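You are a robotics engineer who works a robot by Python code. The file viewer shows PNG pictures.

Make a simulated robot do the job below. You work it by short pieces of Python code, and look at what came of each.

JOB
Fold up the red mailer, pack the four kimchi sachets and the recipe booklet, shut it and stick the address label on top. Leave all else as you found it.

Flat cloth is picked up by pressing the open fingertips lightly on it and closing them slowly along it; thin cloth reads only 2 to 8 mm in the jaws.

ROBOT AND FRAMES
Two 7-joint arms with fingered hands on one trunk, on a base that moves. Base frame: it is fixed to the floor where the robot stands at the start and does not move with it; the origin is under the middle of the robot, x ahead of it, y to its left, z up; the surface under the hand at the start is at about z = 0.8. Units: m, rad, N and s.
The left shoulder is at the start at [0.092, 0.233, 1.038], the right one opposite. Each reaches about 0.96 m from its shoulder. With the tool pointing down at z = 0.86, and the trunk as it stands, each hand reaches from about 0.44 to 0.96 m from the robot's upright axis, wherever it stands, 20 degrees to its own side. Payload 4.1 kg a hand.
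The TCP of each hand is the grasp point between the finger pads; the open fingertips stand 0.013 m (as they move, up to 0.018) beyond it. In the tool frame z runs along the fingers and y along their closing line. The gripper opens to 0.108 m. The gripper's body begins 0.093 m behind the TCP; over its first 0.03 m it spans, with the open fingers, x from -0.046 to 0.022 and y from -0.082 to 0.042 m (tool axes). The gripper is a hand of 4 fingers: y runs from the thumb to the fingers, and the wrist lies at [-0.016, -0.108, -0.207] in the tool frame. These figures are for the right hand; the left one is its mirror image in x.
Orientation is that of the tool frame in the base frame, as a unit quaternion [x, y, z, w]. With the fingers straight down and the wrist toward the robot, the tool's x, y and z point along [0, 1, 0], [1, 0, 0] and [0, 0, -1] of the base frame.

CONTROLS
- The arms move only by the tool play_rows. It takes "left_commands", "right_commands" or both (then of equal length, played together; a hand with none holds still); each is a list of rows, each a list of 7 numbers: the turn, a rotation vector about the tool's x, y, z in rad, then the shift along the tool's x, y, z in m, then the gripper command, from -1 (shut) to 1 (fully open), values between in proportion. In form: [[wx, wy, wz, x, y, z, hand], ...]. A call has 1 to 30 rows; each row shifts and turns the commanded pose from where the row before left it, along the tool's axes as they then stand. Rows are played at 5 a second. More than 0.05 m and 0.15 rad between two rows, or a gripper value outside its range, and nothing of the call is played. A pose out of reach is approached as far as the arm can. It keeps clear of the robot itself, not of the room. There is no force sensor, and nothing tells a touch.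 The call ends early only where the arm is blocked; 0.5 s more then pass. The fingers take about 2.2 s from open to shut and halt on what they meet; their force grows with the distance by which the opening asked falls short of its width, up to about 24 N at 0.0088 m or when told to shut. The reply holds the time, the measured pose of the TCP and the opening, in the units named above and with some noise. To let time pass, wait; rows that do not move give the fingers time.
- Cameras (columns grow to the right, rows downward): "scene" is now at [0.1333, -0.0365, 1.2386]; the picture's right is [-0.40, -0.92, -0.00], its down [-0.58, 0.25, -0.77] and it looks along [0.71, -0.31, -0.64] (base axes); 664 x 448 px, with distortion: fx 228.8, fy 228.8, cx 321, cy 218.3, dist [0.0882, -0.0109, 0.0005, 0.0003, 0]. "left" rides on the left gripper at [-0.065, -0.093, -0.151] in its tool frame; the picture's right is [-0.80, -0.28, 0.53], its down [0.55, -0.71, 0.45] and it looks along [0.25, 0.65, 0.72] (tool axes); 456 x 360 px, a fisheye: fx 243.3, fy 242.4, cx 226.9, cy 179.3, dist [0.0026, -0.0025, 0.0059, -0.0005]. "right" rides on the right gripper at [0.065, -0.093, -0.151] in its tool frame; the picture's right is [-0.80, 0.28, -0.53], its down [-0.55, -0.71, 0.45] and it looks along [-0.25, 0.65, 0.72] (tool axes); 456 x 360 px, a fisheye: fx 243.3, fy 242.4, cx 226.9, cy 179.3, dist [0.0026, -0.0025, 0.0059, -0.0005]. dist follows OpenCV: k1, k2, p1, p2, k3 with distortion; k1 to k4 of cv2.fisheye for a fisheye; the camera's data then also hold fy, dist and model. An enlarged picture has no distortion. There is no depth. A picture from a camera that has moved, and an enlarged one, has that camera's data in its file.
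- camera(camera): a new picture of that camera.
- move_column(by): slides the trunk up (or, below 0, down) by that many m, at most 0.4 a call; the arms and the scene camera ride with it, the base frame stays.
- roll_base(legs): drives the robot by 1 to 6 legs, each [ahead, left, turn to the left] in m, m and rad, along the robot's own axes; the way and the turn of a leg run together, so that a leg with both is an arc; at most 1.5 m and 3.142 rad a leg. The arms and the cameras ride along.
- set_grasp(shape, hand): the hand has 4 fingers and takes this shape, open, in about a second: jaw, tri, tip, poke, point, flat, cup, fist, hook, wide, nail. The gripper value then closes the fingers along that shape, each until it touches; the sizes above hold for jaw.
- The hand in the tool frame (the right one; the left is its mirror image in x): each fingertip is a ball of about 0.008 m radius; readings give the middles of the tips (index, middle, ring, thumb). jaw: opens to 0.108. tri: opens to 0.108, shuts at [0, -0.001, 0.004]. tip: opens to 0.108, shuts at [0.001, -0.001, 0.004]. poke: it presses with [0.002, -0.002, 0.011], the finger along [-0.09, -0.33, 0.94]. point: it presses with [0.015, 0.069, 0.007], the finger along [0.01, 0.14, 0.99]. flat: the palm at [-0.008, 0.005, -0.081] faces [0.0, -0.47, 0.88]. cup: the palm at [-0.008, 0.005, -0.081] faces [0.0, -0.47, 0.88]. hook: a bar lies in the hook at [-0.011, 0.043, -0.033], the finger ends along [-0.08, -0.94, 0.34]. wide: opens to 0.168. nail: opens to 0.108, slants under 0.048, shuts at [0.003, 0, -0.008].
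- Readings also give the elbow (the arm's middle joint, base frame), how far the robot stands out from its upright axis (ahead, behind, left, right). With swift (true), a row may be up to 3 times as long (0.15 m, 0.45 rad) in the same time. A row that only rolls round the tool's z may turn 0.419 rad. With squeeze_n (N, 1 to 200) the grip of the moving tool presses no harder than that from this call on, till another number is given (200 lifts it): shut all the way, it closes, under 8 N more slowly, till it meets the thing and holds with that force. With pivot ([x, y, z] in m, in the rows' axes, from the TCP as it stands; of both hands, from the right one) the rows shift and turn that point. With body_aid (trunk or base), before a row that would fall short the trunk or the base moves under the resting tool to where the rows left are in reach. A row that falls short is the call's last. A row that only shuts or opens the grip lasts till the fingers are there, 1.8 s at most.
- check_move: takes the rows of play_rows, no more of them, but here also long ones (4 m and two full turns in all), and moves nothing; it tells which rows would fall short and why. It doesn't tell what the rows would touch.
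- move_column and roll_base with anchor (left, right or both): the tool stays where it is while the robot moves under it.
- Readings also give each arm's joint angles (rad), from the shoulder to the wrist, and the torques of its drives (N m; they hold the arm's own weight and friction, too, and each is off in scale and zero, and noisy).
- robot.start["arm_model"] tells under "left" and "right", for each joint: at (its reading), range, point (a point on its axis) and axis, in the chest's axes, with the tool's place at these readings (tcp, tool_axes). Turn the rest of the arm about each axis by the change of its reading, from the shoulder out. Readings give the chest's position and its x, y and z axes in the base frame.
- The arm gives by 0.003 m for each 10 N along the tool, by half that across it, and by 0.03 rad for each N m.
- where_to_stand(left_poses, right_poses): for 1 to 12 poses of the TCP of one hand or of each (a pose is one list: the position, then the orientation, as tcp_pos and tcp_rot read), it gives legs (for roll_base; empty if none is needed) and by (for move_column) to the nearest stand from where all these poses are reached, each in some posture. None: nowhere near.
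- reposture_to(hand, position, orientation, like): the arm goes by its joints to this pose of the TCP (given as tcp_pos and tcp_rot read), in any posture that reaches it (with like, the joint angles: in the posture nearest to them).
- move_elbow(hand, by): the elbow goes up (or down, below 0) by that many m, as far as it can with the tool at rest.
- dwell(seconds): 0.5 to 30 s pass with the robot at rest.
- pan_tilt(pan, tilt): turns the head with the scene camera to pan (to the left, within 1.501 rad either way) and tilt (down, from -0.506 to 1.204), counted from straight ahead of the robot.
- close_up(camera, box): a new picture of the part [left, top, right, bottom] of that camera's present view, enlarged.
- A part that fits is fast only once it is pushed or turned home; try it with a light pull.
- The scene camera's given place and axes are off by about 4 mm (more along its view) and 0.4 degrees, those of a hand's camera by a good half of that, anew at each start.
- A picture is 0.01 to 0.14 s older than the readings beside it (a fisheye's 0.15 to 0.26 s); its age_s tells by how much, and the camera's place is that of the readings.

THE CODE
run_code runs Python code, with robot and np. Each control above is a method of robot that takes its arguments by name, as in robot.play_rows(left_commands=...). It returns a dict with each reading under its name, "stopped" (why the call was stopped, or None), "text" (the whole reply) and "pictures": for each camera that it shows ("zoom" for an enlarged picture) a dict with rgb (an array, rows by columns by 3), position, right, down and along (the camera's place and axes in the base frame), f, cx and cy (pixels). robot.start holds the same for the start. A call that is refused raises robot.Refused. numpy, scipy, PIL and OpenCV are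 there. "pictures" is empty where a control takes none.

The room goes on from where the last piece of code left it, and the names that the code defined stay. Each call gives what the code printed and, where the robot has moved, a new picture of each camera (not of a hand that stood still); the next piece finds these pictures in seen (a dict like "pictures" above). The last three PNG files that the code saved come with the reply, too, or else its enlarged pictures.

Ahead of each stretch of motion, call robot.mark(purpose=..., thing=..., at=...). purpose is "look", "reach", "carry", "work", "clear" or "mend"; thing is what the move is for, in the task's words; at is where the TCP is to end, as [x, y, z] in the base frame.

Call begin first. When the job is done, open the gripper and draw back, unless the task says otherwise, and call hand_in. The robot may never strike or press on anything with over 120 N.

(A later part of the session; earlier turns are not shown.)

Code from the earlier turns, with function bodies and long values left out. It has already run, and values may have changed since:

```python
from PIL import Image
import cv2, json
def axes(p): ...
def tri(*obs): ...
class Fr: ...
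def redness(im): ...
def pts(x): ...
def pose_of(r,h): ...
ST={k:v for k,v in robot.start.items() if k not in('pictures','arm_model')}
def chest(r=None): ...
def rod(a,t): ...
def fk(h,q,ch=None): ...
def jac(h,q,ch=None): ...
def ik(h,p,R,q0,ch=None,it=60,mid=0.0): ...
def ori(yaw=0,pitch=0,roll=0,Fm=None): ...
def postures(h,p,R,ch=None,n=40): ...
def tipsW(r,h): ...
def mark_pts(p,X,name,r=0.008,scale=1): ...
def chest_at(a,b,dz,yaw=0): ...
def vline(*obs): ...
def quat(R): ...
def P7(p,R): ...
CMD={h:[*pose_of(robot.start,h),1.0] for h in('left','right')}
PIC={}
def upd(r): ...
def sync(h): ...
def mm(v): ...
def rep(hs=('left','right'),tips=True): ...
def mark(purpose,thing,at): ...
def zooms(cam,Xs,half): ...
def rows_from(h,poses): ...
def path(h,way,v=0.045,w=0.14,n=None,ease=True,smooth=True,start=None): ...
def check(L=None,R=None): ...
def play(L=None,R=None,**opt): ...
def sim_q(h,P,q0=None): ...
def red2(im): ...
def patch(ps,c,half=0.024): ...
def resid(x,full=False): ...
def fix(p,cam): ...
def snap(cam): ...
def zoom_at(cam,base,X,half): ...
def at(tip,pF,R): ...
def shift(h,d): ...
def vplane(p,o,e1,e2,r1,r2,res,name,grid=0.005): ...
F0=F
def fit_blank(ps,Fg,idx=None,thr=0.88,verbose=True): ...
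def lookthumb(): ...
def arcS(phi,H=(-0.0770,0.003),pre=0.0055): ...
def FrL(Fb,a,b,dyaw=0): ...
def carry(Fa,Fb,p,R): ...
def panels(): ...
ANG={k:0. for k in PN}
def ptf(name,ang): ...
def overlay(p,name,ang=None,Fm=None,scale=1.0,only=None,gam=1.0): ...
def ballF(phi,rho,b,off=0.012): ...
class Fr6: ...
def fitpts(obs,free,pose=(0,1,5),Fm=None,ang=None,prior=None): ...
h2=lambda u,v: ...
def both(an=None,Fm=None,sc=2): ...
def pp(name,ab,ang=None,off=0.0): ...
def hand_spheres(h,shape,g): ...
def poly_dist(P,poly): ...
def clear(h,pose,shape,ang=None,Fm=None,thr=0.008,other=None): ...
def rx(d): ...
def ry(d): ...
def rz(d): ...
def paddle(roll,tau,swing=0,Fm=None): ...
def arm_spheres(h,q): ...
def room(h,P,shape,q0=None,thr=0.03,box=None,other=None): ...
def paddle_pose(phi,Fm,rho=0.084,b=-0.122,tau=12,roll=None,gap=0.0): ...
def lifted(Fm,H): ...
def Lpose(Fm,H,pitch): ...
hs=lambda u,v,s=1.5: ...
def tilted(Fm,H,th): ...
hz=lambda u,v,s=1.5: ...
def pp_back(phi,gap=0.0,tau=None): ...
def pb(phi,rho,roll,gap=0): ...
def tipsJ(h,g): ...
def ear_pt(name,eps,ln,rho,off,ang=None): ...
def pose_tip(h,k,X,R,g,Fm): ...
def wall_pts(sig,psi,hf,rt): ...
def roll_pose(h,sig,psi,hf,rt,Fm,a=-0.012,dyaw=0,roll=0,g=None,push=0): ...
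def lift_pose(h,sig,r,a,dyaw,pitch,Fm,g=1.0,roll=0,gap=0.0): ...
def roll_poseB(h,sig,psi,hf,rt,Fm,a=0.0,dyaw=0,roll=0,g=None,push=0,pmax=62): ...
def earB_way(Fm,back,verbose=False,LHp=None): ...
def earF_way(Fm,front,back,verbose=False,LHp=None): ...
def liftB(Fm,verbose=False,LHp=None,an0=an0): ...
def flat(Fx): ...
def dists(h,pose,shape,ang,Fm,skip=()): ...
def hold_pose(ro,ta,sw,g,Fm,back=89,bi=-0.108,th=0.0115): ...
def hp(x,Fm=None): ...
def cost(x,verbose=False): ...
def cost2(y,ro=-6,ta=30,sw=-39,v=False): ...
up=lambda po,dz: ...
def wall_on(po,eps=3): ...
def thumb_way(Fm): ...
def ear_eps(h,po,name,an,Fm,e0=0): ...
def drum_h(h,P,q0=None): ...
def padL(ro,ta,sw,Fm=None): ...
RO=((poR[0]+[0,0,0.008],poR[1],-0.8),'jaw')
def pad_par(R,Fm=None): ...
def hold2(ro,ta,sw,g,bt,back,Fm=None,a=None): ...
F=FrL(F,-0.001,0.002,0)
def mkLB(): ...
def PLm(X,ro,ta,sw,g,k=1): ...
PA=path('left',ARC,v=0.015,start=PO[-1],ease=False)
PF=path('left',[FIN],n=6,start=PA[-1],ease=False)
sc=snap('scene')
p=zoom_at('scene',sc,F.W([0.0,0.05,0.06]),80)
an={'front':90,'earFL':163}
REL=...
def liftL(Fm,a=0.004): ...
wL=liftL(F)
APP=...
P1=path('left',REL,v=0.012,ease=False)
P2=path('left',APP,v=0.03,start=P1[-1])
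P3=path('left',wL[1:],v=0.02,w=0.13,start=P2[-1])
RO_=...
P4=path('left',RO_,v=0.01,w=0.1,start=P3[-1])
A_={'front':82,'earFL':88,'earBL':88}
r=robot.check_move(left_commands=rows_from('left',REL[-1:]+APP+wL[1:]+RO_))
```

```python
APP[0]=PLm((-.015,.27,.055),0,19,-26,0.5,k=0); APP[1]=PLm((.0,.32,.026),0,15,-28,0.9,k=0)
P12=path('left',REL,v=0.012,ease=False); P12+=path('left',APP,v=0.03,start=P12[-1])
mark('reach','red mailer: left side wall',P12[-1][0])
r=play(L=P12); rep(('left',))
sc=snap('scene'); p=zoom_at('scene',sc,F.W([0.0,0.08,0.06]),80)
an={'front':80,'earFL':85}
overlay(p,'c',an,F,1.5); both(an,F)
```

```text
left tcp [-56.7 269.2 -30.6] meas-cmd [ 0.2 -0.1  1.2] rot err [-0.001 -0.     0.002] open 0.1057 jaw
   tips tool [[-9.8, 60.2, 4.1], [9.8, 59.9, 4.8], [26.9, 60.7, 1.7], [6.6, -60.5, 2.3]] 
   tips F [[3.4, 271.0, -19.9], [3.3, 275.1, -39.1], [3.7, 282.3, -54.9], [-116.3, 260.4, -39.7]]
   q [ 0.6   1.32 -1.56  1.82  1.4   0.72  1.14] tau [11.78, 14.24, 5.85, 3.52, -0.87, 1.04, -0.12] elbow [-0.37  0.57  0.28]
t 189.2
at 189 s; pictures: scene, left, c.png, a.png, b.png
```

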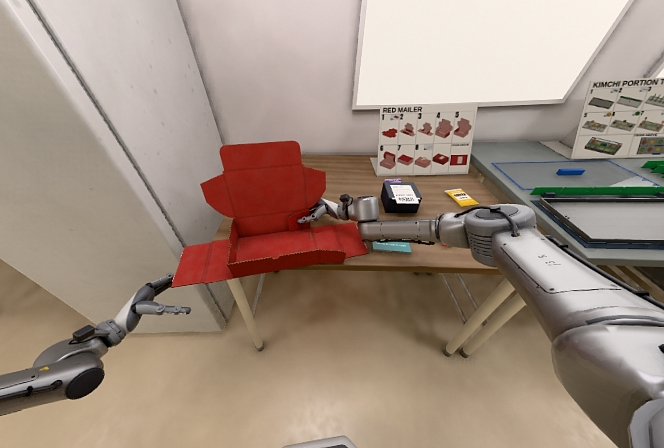

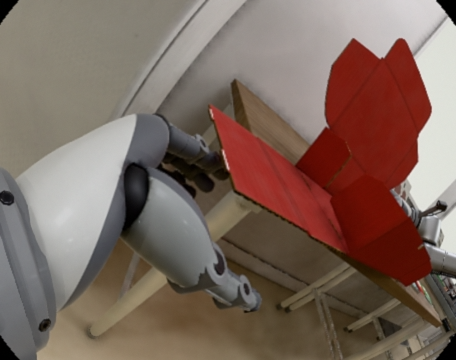

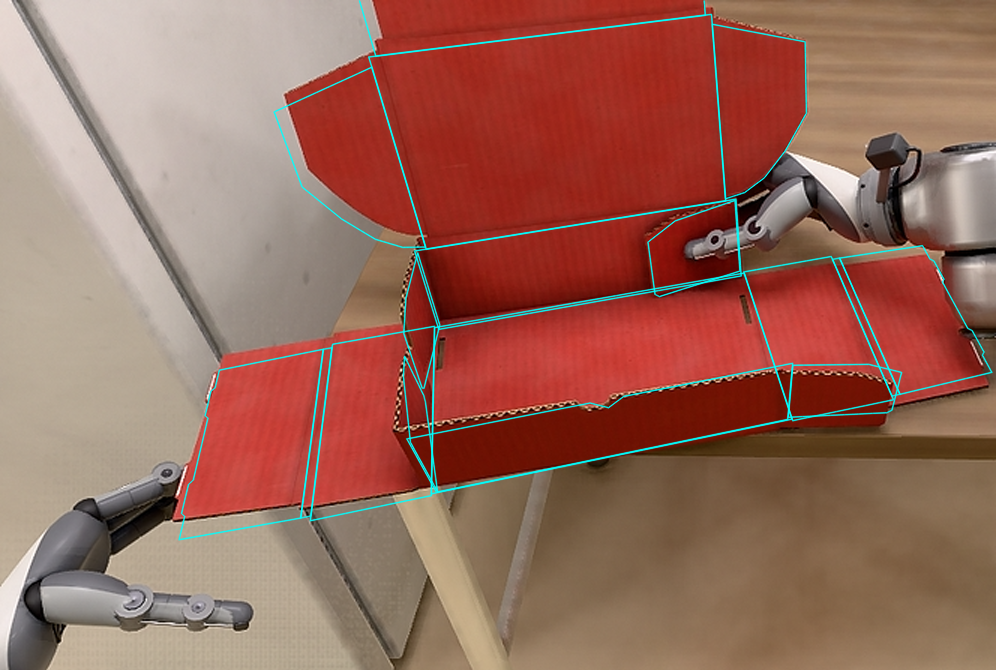

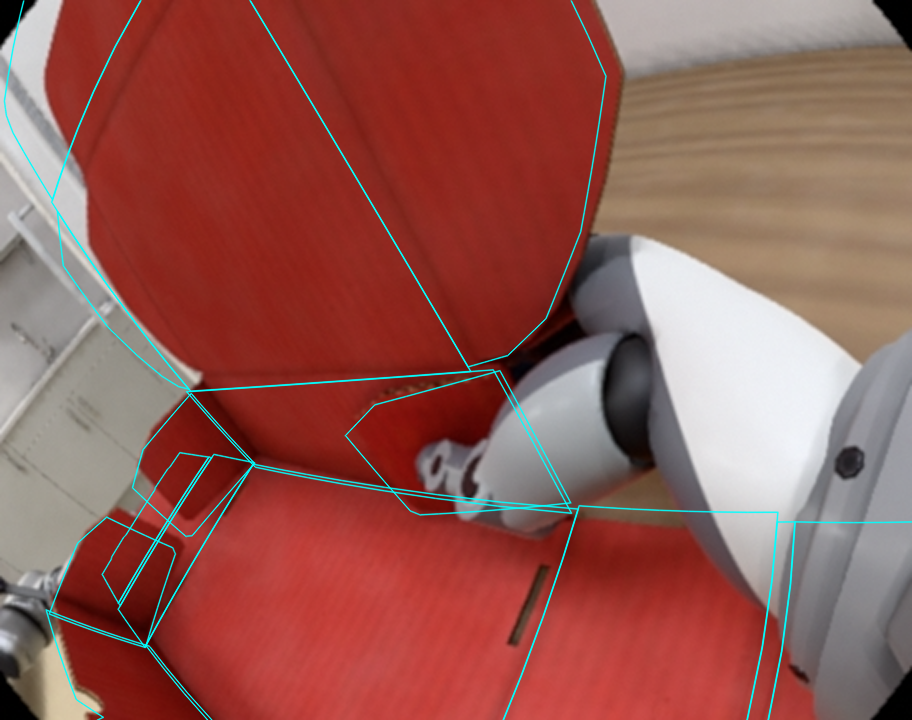

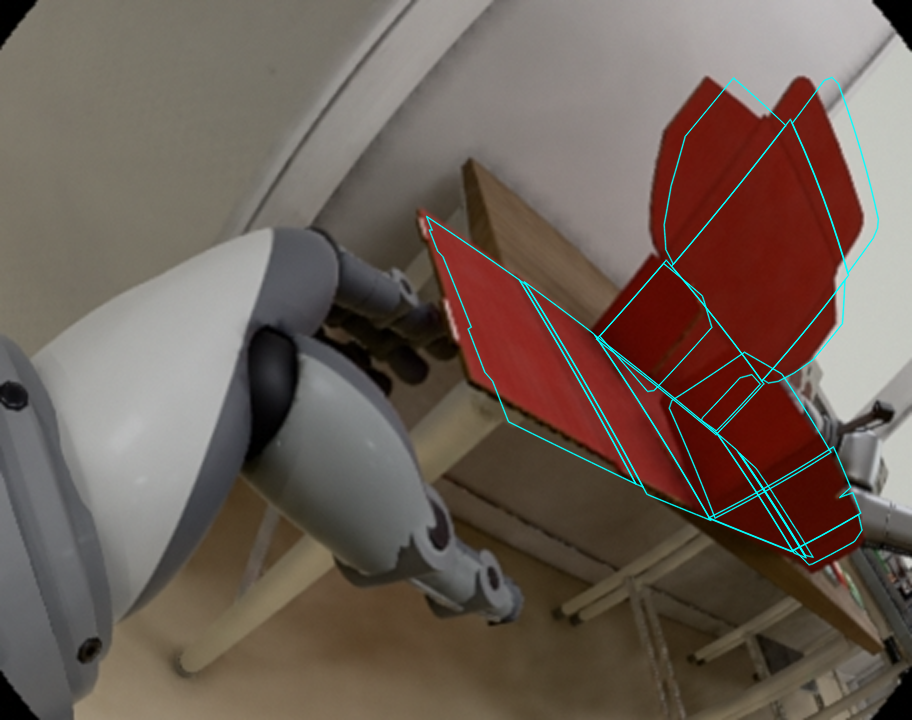

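```python
pl,pr=PIC['left'],PIC['right']
obs=[(p,hs(174,519),'innerL',(-.0762,.2895)),(p,hs(223,354),'innerL',(.0762,.2895)),(p,hs(988,384),'innerR',(-.0762,-.2895)),(p,hs(745,309),'base',(.043,-.122)),(p,hs(440,354),'base',(.043,.122)),(p,hs(284,94),'dustL',(.289,.186)),(p,hs(803,40),'dustR',(.289,-.186)),(p,hs(416,238),'back',(.16,.1255)),
(p,hs(394,430),'front',(-.1595,.1255)),(p,hs(789,371),'front',(-.1595,-.1255)),(p,hs(598,407),'front',(-.1485,0)),
(pr,h2(528,605),'base',(.043,-.122)),(pr,h2(200,372),'back',(.16,.1255)),(pr,h2(623,72),'dustR',(.229,-.186)),
(pl,h2(421,209),'innerL',(.0762,.2895)),(pl,h2(471,381),'innerL',(-.0762,.2895)),(pl,h2(707,77),'dustL',(.289,.186)),(pl,h2(654,255),'back',(.16,.1255))]
Fx,an=fitpts(obs,['back','lid','front'],pose=(0,1,5),Fm=F,ang={'front':80})
F=flat(Fx); ANG.update(back=an['back'],lid=an['lid'],front=an['front'],earFL=85,earBL=83); print('F in F0',mm(F0.L(F.o)),np.degrees(F.yaw-F0.yaw))
z=zoom_at('scene',sc,F.W([0.0,0.125,0.05]),30); overlay(z,'c',None,F,1.5); overlay(pl,'b',None,F,2); rep(('right',),tips=False)
```

```text
shift [1.8 3.  0. ] rot [ 0.   0.  -2.7] {'back': np.float64(77.7), 'lid': np.float64(2.6), 'front': np.float64(79.7)} res [1.4 0.9 1.2 1.  0.9 1.1 2.1 1.1 1.1 4.1 1.1 0.6 2.3 0.6 1.9 2.9 2.1 2.7]
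F in F0 [-247.8   71.2    0. ] 13.46885049833459
right tcp [ 79.2 -87.1  43. ] meas-cmd [ 1.4 -3.8 12.8] rot err [-0.008  0.006 -0.006] open 0.0100 jaw
   q [ 1.1   0.68 -1.58  1.19  0.31  0.37  2.27] tau [13.39, 3.74, 0.11, 3.52, -1.74, -0.81, -0.88] elbow [-0.27 -0.45  0.25]
t 189.2
at 189 s; pictures: c.png, b.png
```

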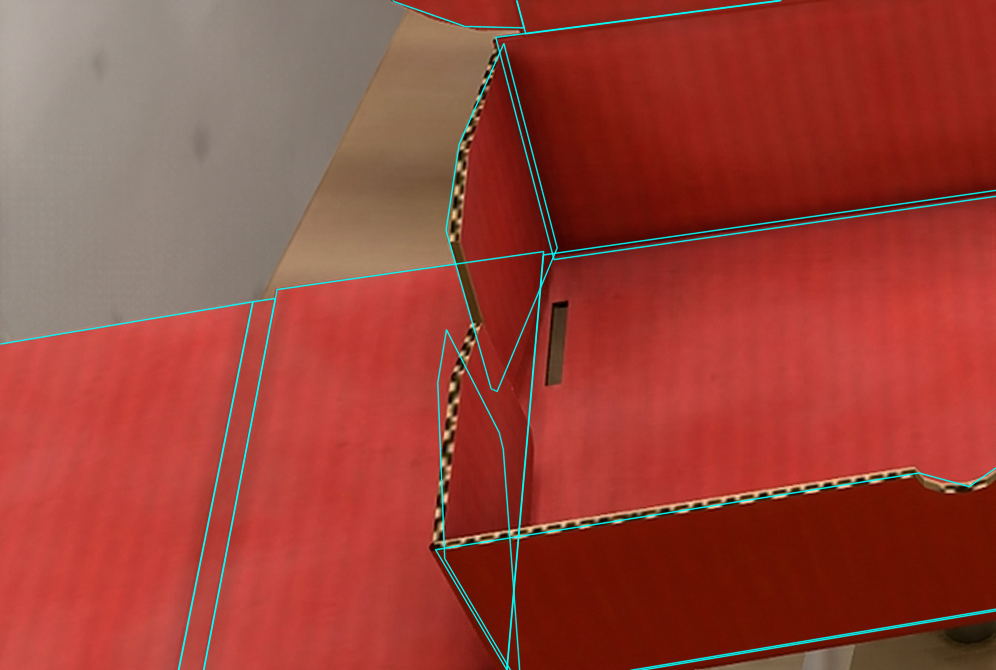

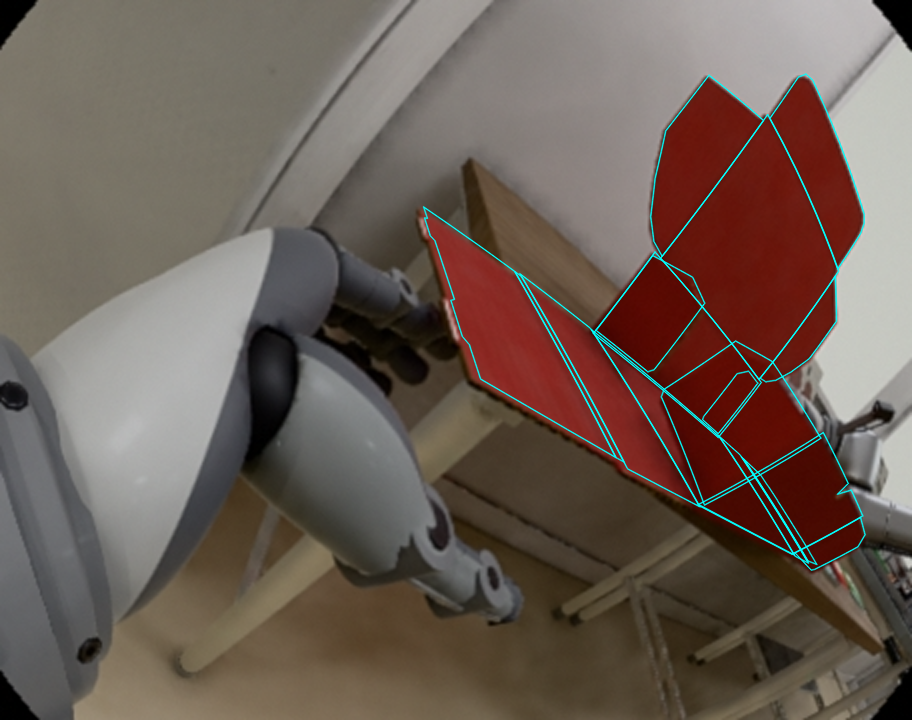

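```python
ANG.update(earFL=95,earBL=85)
Rr=F.R@rx(-3)@ry(-7)@F.R.T
poR=(CMD['right'][0]+F.R@[-0.0085,0,0.001],Rr@CMD['right'][1],-1.0)
print(drum_h('right',[pose_of(ST,'right')+(-1,),(poR[0]+[0,0,0.012],poR[1],-1)]))
wL=liftL(F,a=0.002)
P3=path('left',wL[1:],v=0.02,w=0.13)
print(len(P3)); room('left',P3,'jaw',None,0.04)
mark('work','red mailer: raise the left side wall',P3[-1][0])
r=play(L=P3,R=path('right',[poR],n=4,ease=False)); rep()
sc=snap('scene'); p=zoom_at('scene',sc,F.W([0.0,0.05,0.08]),80)
an={'back':87,'sideL':84,'rimL':6,'innerL':6,'earFL':93,'earBL':88}
overlay(p,'c',an,F,1.5); both(an,F)
```

```text
[17, 20]
16
left rows 16 ik err 0.0002 q [ 0.95  1.01 -1.59  1.12  0.45  1.38  0.84] {}
left tcp [ 10.4 169.9  97.3] meas-cmd [1.1 0.4 0.9] rot err [-0.001  0.001  0.005] open 0.0832 jaw
   tips tool [[-9.1, 48.9, 3.7], [9.2, 49.2, 4.8], [28.3, 49.5, 0.0], [6.1, -49.7, 2.4]] 
   tips F [[2.7, 143.6, 139.0], [21.0, 142.7, 138.3], [40.1, 147.1, 140.3], [15.0, 191.1, 52.1]]
   q [ 0.95  1.02 -1.58  1.13  0.45  1.38  0.83] tau [19.75, 10.28, 6.22, 0.69, 0.65, 0.51, 0.08] elbow [-0.28  0.46  0.26]
right tcp [ 72.2 -87.6  43.1] meas-cmd [ 2.9 -4.4 11.9] rot err [-0.003  0.011 -0.011] open 0.0094 jaw
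   tips tool [[8.5, 14.3, 4.9], [-10.5, 12.6, 2.6], [-27.7, 8.6, -1.2], [1.5, -5.1, 0.9]] 
   tips F [[84.2, -76.8, 49.5], [86.1, -88.1, 34.0], [85.6, -100.1, 20.6], [66.9, -87.1, 43.4]]
   q [ 1.04  0.71 -1.48  1.27  0.24  0.29  2.14] tau [15.14, 4.76, 2.09, 3.29, -1.17, -0.47, -0.62] elbow [-0.29 -0.46  0.23]
t 192.9
at 193 s; pictures: scene, right, left, c.png, a.png, b.png
```

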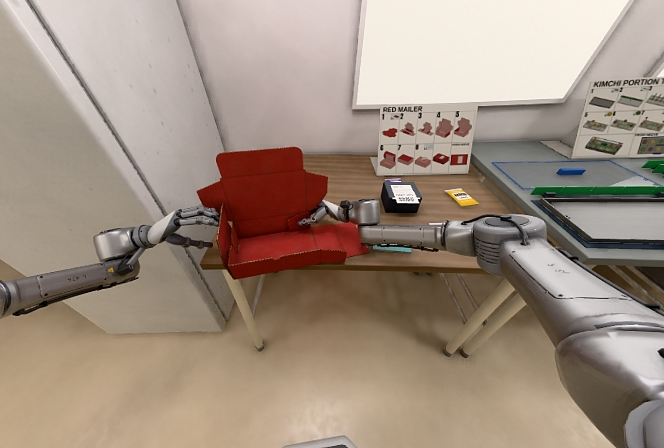

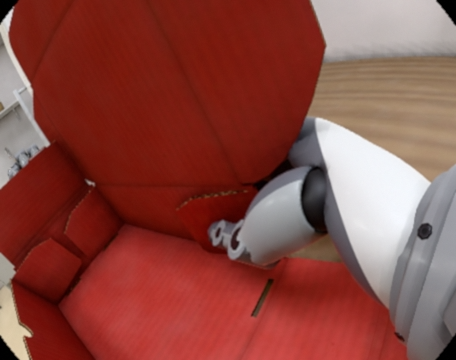

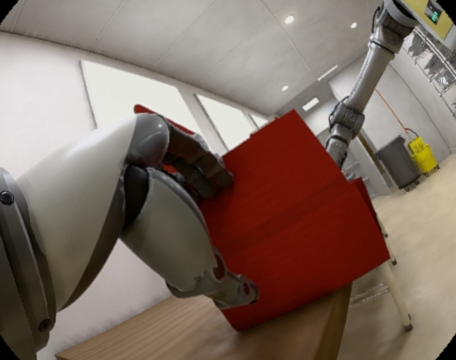

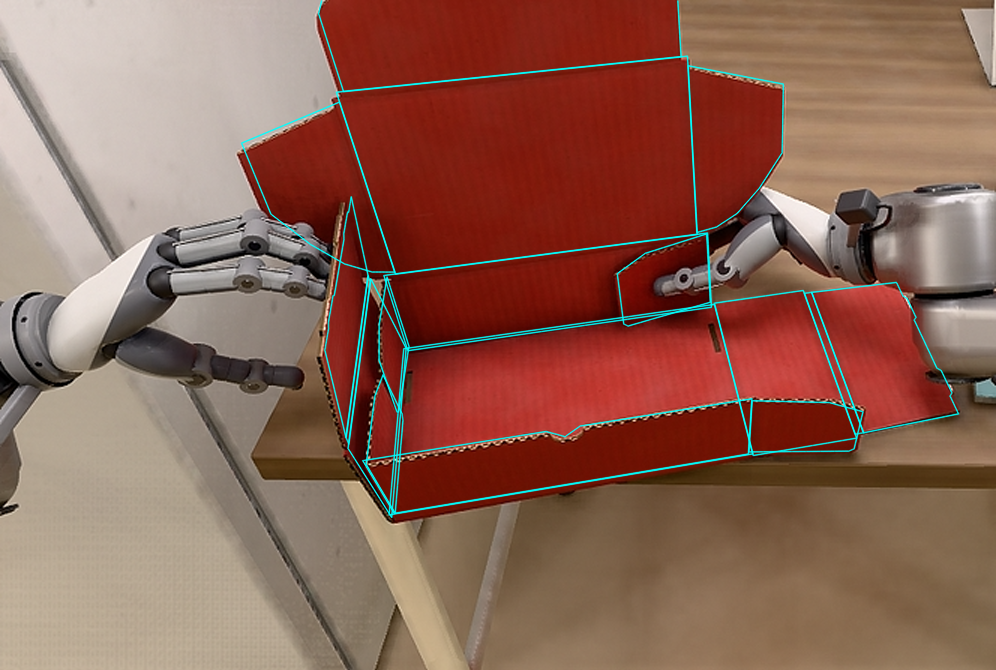

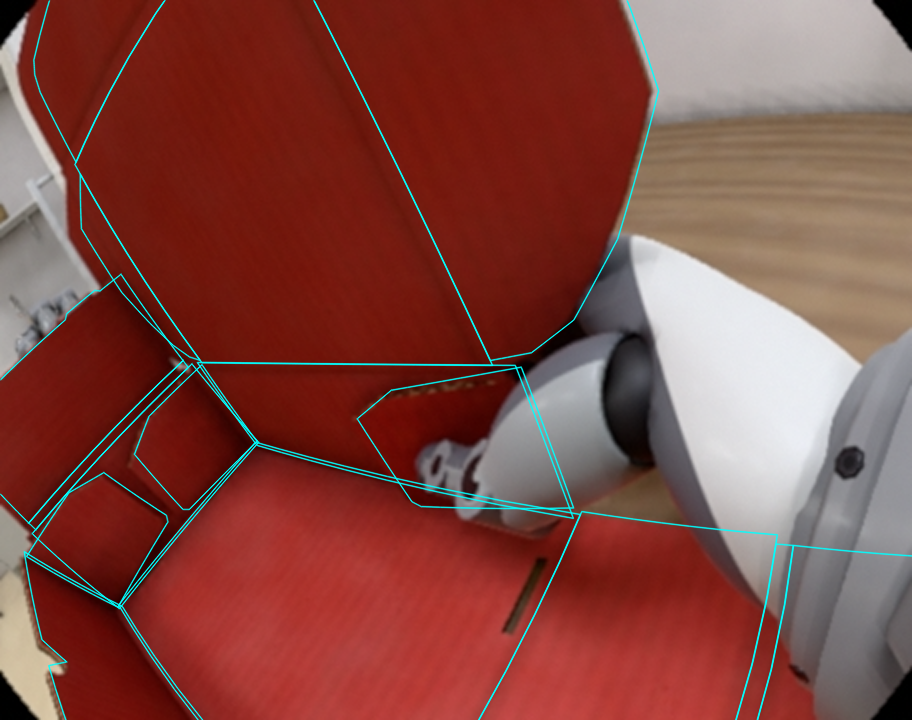

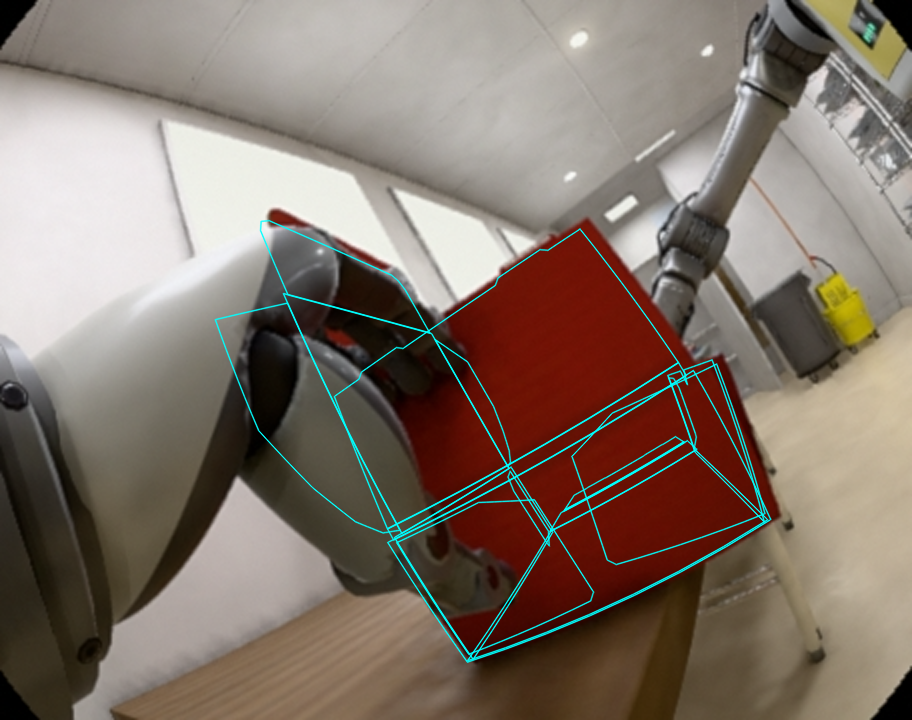

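```python
ANG.update(back=87,sideL=90,earFL=93,earBL=90)
F=FrL(F,-0.001,0,0)
def rollL(psi,**k): return roll_poseB('left',90,psi,np.interp(psi,[30,120],[.04,.035]),np.interp(psi,[30,90,150],[.052,.047,.044]),F,a=0.010,**k)
P4=path('left',[rollL(x) for x in (30,50,70,95)],v=0.011,w=0.1)
print(len(P4))
mark('work','red mailer: roll the left inner wall over',rollL(180)[0])
r=play(L=P4); rep()
sc=snap('scene'); p=zoom_at('scene',sc,F.W([0.0,0.07,0.06]),50)
an={'rimL':47,'innerL':47}
overlay(p,'c',an,F,1.5); pr=snap('right'); zr=zoom_at('right',pr,F.W([0,0.12,0.06]),70); overlay(zr,'a',an,F,1.5,gam=0.6); overlay(snap('left'),'b',an,F,2,gam=0.7)
```

```text
10
left tcp [ 11.  111.4  68.2] meas-cmd [1.5 1.6 1.1] rot err [-0.001  0.001  0.004] open 0.0596 jaw
   tips tool [[-7.9, 39.1, 6.0], [9.8, 41.4, 4.1], [27.8, 45.4, -0.2], [2.9, -34.4, 3.5]] 
   tips F [[3.0, 77.7, 88.9], [20.7, 77.2, 91.9], [38.7, 76.8, 97.9], [14.1, 135.3, 43.3]]
   q [ 1.12  1.05 -1.71  1.32  0.26  0.99  0.9 ] tau [20.01, 6.61, 6.38, 1.62, 0.1, 0.2, 0.06] elbow [-0.25  0.45  0.31]
right tcp [ 72.9 -87.7  43. ] meas-cmd [ 2.6 -4.5 11.8] rot err [-0.003  0.011 -0.011] open 0.0093 jaw
   tips tool [[8.5, 14.3, 4.9], [-10.5, 12.6, 2.6], [-27.7, 8.6, -1.2], [1.5, -5.1, 0.9]] 
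   tips F [[84.9, -76.9, 49.4], [86.8, -88.1, 33.9], [86.3, -100.2, 20.5], [67.5, -87.1, 43.3]]
   q [ 1.04  0.71 -1.48  1.27  0.25  0.29  2.14] tau [15.64, 5.08, 2.46, 3.31, -1.11, -0.74, -0.64] elbow [-0.29 -0.46  0.23]
t 195.4
at 195 s; pictures: scene, left, c.png, a.png, b.png
```

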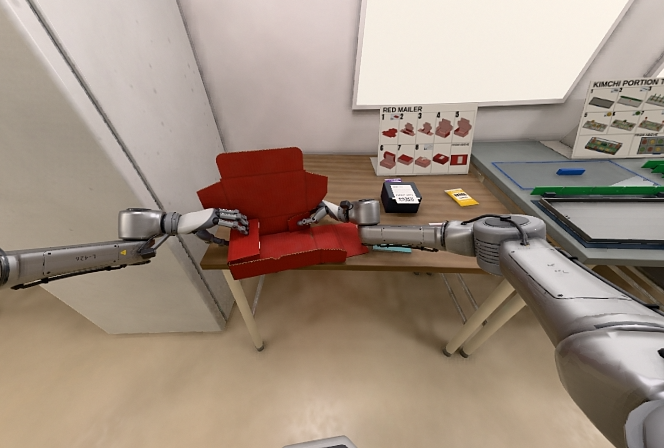

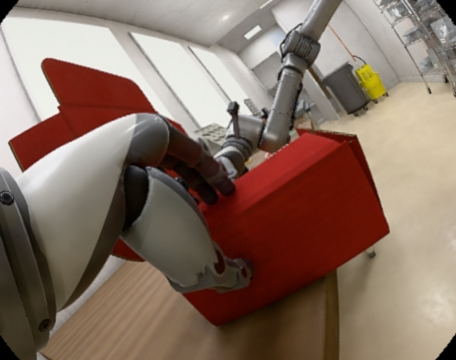

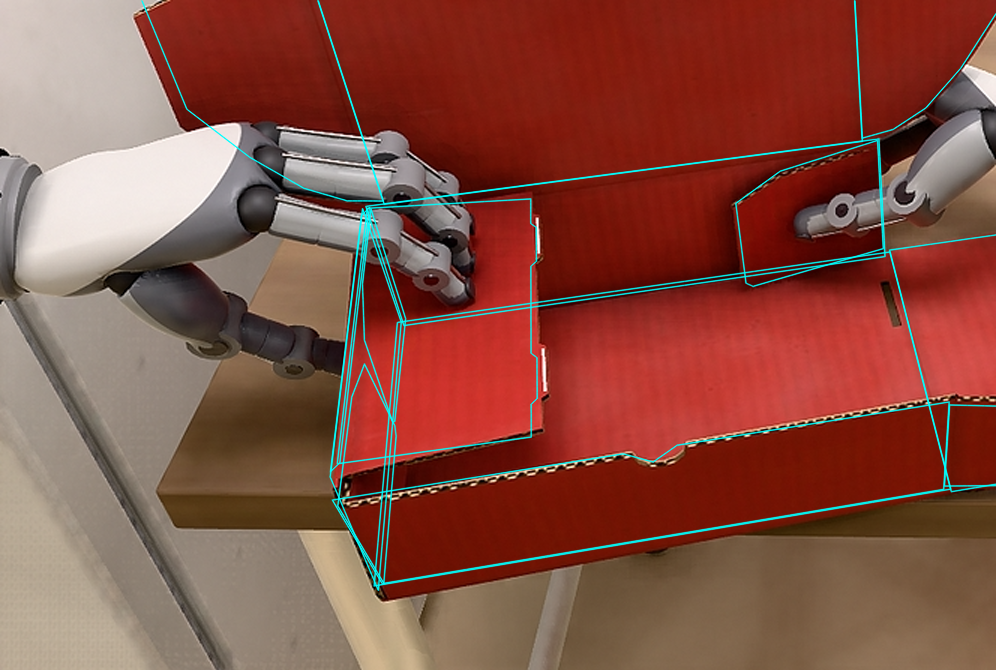

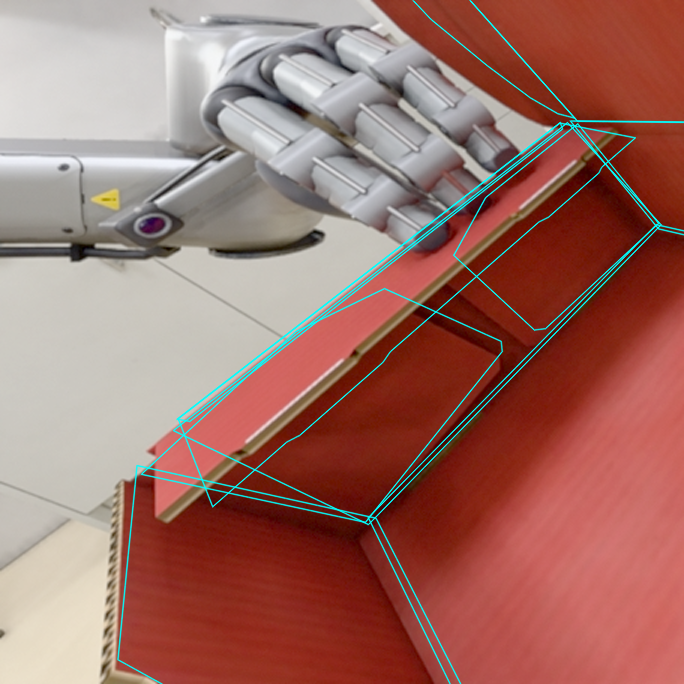

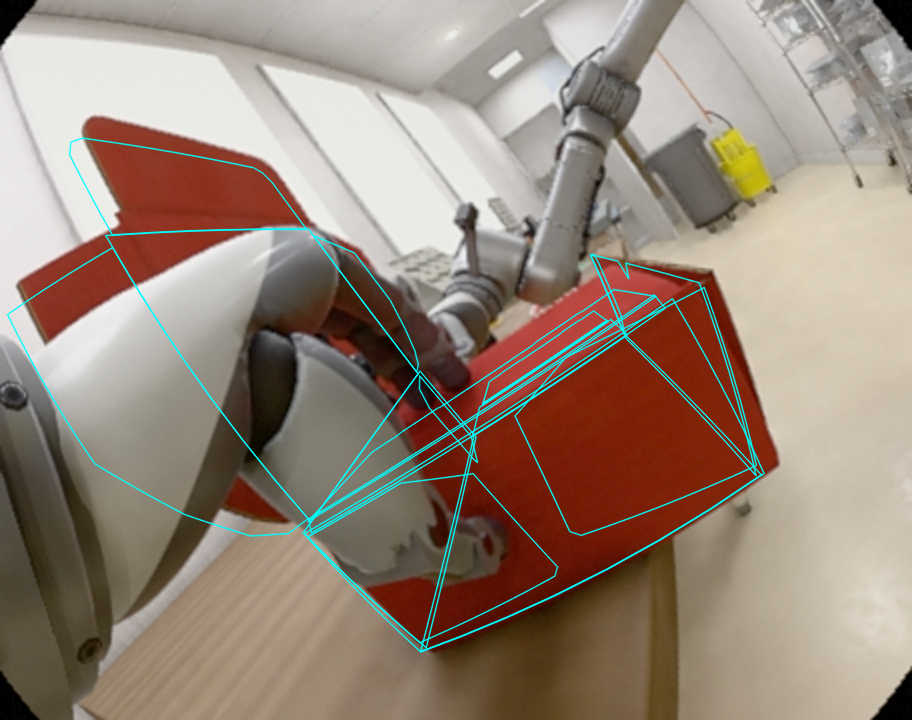

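```python
F=FrL(F,-0.002,-0.001,0.8)
P4=path('left',[rollL(x) for x in (115,135,158)],v=0.006,w=0.07)
print(len(P4))
r=play(L=P4); rep(('left',))
sc=snap('scene'); p=zoom_at('scene',sc,F.W([0.0,0.09,0.05]),36)
an={'rimL':76,'innerL':76}
overlay(p,'c',an,F,1.5); pr=snap('right'); zr=zoom_at('right',pr,F.W([0,0.12,0.05]),70); overlay(zr,'a',an,F,1.5,gam=0.6); overlay(snap('left'),'b',an,F,2,gam=0.7)
```

```text
9
left tcp [  9.6 117.6  44.8] meas-cmd [ 0.1 -0.   0.5] rot err [-0.004 -0.002 -0.002] open 0.0469 jaw
   tips tool [[-8.3, 35.5, 4.0], [9.8, 34.1, 4.5], [28.0, 32.9, -0.2], [1.7, -22.7, 2.5]] 
   tips F [[1.3, 82.0, 47.5], [19.4, 83.3, 46.7], [37.6, 85.4, 51.0], [11.2, 139.5, 38.1]]
   q [ 1.44  1.05 -2.02  1.44 -0.07  0.69  1.26] tau [20.84, 6.15, 5.64, -1.13, 0.3, 0.39, 0.13] elbow [-0.22  0.43  0.4 ]
t 197.7
at 198 s; pictures: scene, left, c.png, a.png, b.png
```

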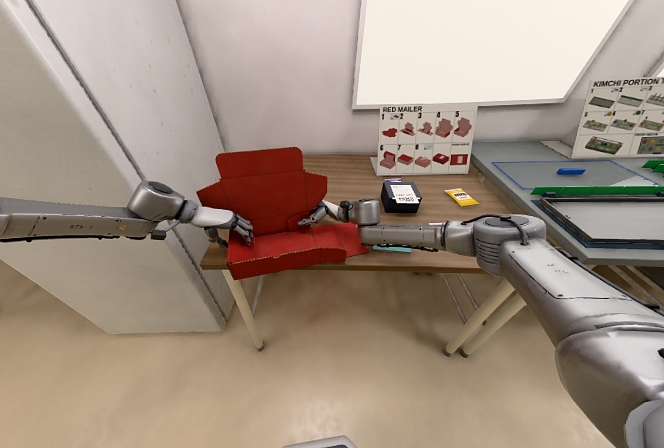

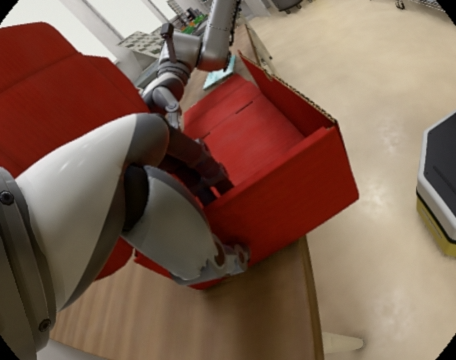

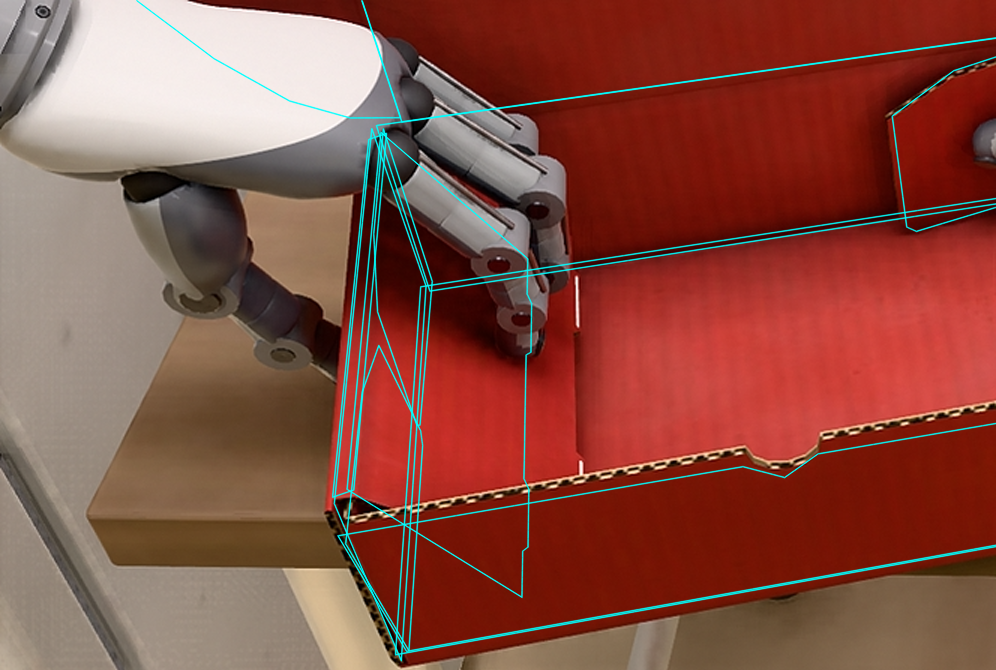

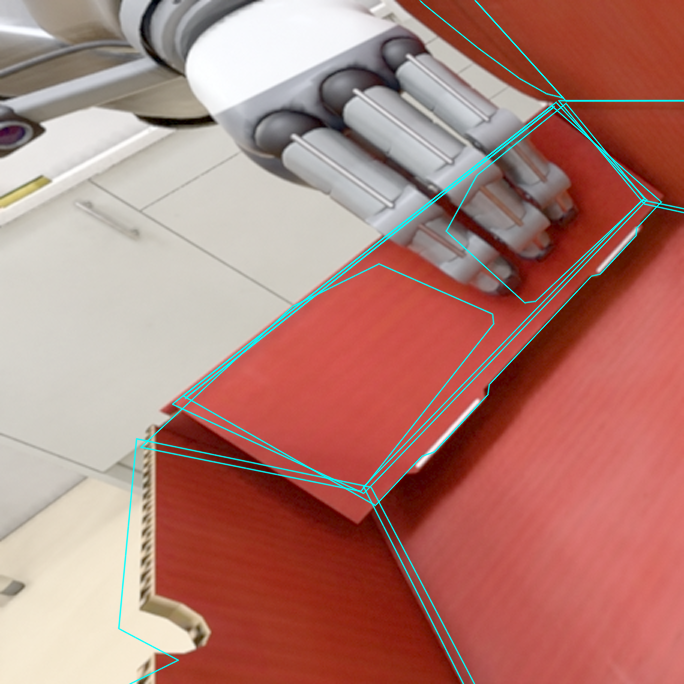

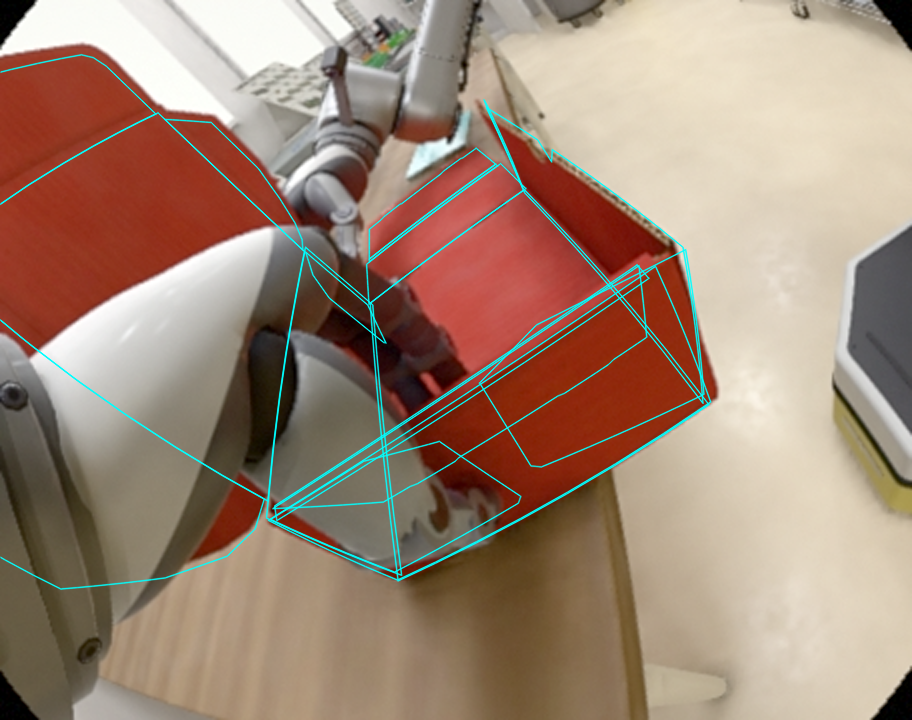

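```python
ANG.update(front=85)
fin=rollL(180); fin=(fin[0]+np.array([0,0,-0.002]),fin[1],-1.0)
P5=path('left',[fin],n=5,ease=False); P5=[(x[0],x[1],-1.0) for x in P5]
r=play(L=P5+[P5[-1]]); rep(('left',))
sc=snap('scene'); p=zoom_at('scene',sc,F.W([0.0,0.09,0.05]),36)
an={'rimL':90,'innerL':90}
overlay(p,'c',an,F,1.5); pr=snap('right'); zr=zoom_at('right',pr,F.W([0,0.12,0.04]),62); im=np.clip(255*(zr['rgb']/255.)**0.6,0,255).astype(np.uint8); Image.fromarray(cv2.resize(im,None,fx=1.8,fy=1.8,interpolation=cv2.INTER_CUBIC)).save('a.png'); overlay(snap('left'),'b',an,F,2,gam=0.7)
print(r['text'][-400:])
```

```text
left tcp [  9.7 123.8  38.3] meas-cmd [ 0.2 -0.7  0.1] rot err [-0.001  0.001 -0.003] open 0.0321 jaw
   tips tool [[-8.1, 28.1, 3.9], [8.7, 27.9, 3.6], [27.9, 27.9, 0.7], [0.6, -13.9, 2.2]] 
   tips F [[1.7, 95.8, 33.9], [18.5, 96.0, 34.2], [37.7, 96.0, 37.1], [10.3, 137.8, 36.4]]
   q [ 1.59  0.99 -2.2   1.44 -0.19  0.62  1.43] tau [22.31, 5.99, 5.27, -1.35, 0.4, -0.01, 0.15] elbow [-0.2   0.4   0.43]
t 199.8
.65]
right_elbow: [0.2054, -0.4445, 1.0316]
left joints allow a turn about the tool's z of: [6.283, -3.84]
trunk travel left (down, up): [-0.664, 0.276]
robot x, y, heading: [-0.1969, -0.0428, 0.009]
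stands out: [0.795, 0.289, 0.532, 0.486]
chest position: [-0.1972, -0.0413, 1.1584]
chest axes: [[1.0, 0.0043, -0.0035], [-0.0043, 1.0, 0.0002], [0.0035, -0.0002, 1.0]]
head pan, tilt: [-0.122, 0.719]
at 200 s; pictures: scene, left, c.png, a.png, b.png
```

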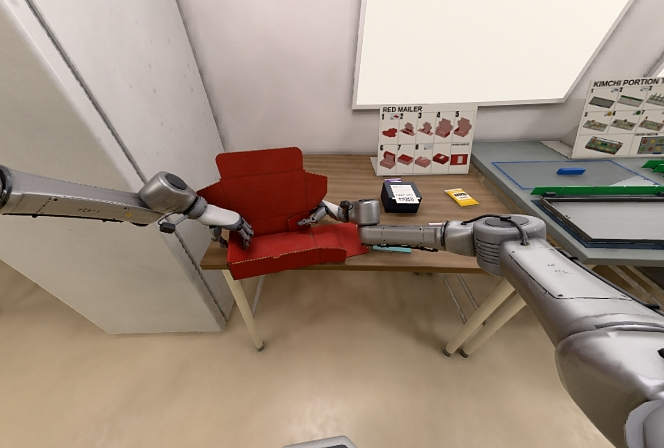

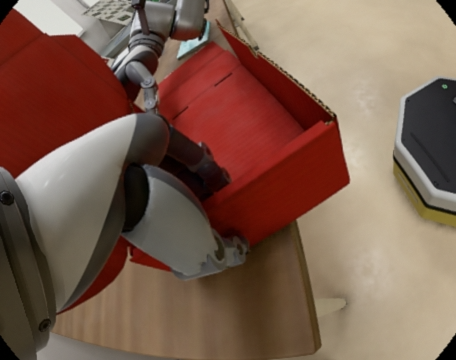

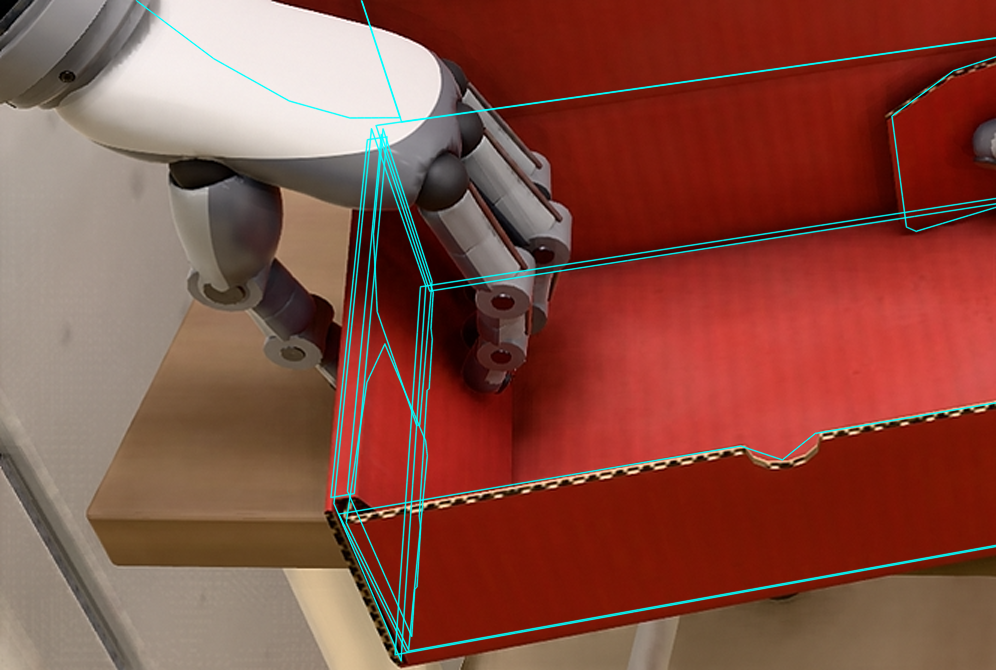

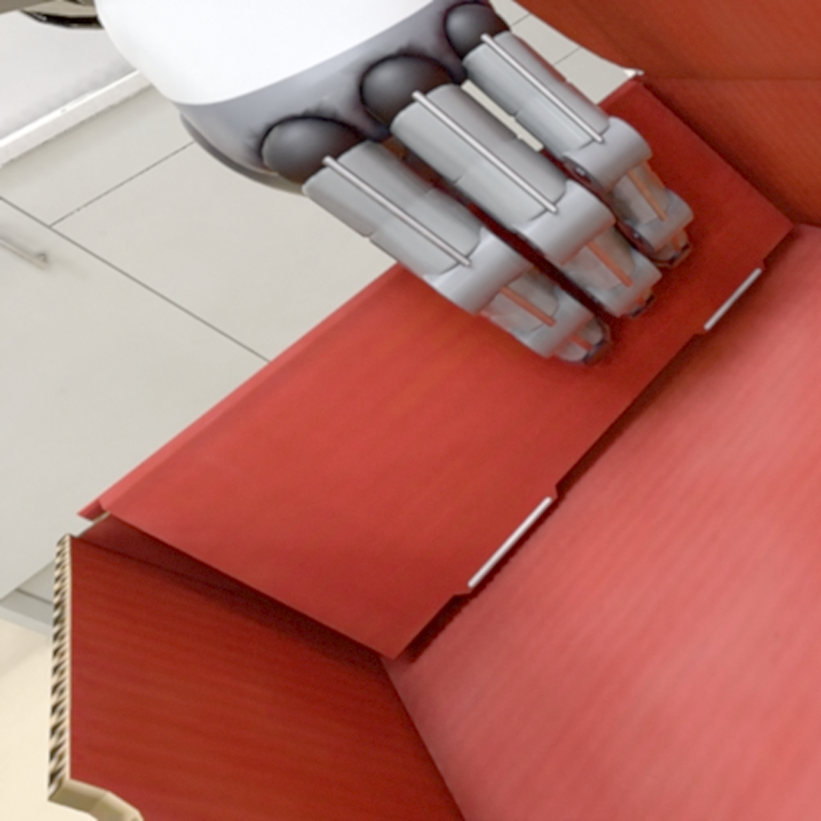

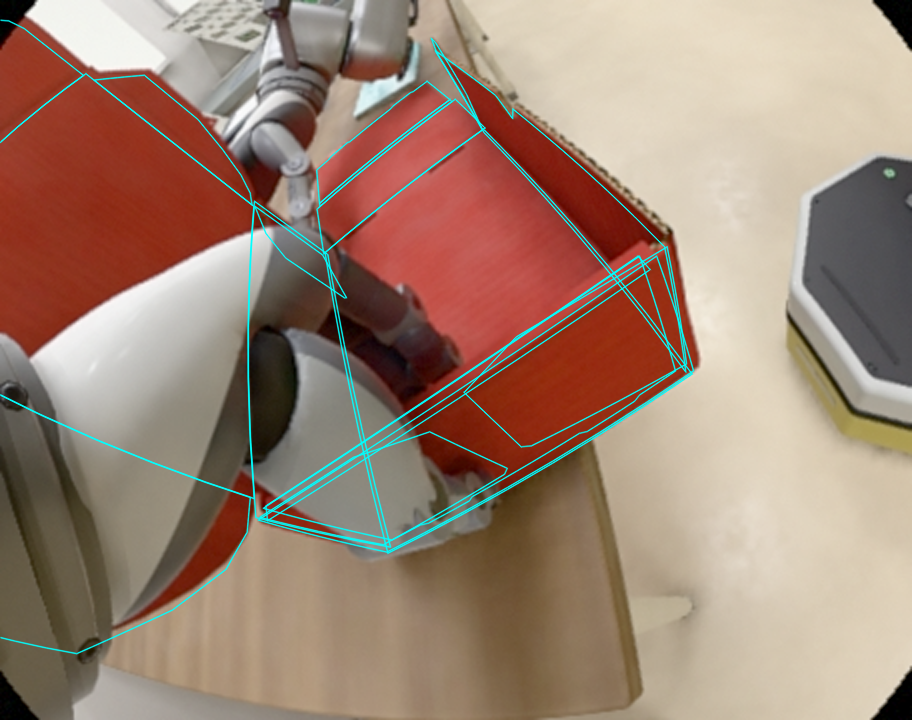

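```python
def show_tabs(side='L',cam='right'):
    sb=1 if side=='L' else -1
    pr=snap(cam); zr=zoom_at(cam,pr,F.W([0,sb*0.12,0.035]),62); im=np.clip(255*(zr['rgb']/255.)**0.6,0,255).astype(np.uint8); Image.fromarray(cv2.resize(im,None,fx=1.8,fy=1.8,interpolation=cv2.INTER_CUBIC)).save('a.png'); return zr
for i in range(3):
    r=play(L=[tuple(CMD['left'])]*3); print(ST['t'],ST['left_opening'],[l for l in r['text'].split('\n') if 'click' in l.lower() or 'sound' in l.lower() or 'hear' in l.lower()])
    if ST['left_opening']<0.0125: break
rep(('left',))
sc=snap('scene'); p=zoom_at('scene',sc,F.W([0.0,0.09,0.05]),36); overlay(p,'c',an,F,1.5); zr=show_tabs()
```

```text
200.9 0.0282 []
202.7 0.0234 []
203.8 0.0212 []
left tcp [  8.7 126.4  38.7] meas-cmd [-0.8  1.9  0.5] rot err [-0.001  0.001 -0.001] open 0.0212 jaw
   tips tool [[-7.6, 18.8, 3.5], [9.6, 19.7, 4.3], [27.4, 18.2, -0.9], [-1.8, -8.1, 0.8]] 
   tips F [[1.1, 107.6, 34.9], [18.3, 106.8, 34.1], [36.1, 108.2, 39.3], [6.9, 134.5, 38.0]]
   q [ 1.59  0.99 -2.2   1.44 -0.19  0.63  1.43] tau [22.84, 2.62, 7.74, -1.39, 1.33, -0.35, 0.18] elbow [-0.2   0.4   0.43]
t 203.8
at 204 s; pictures: scene, left, c.png, a.png
```

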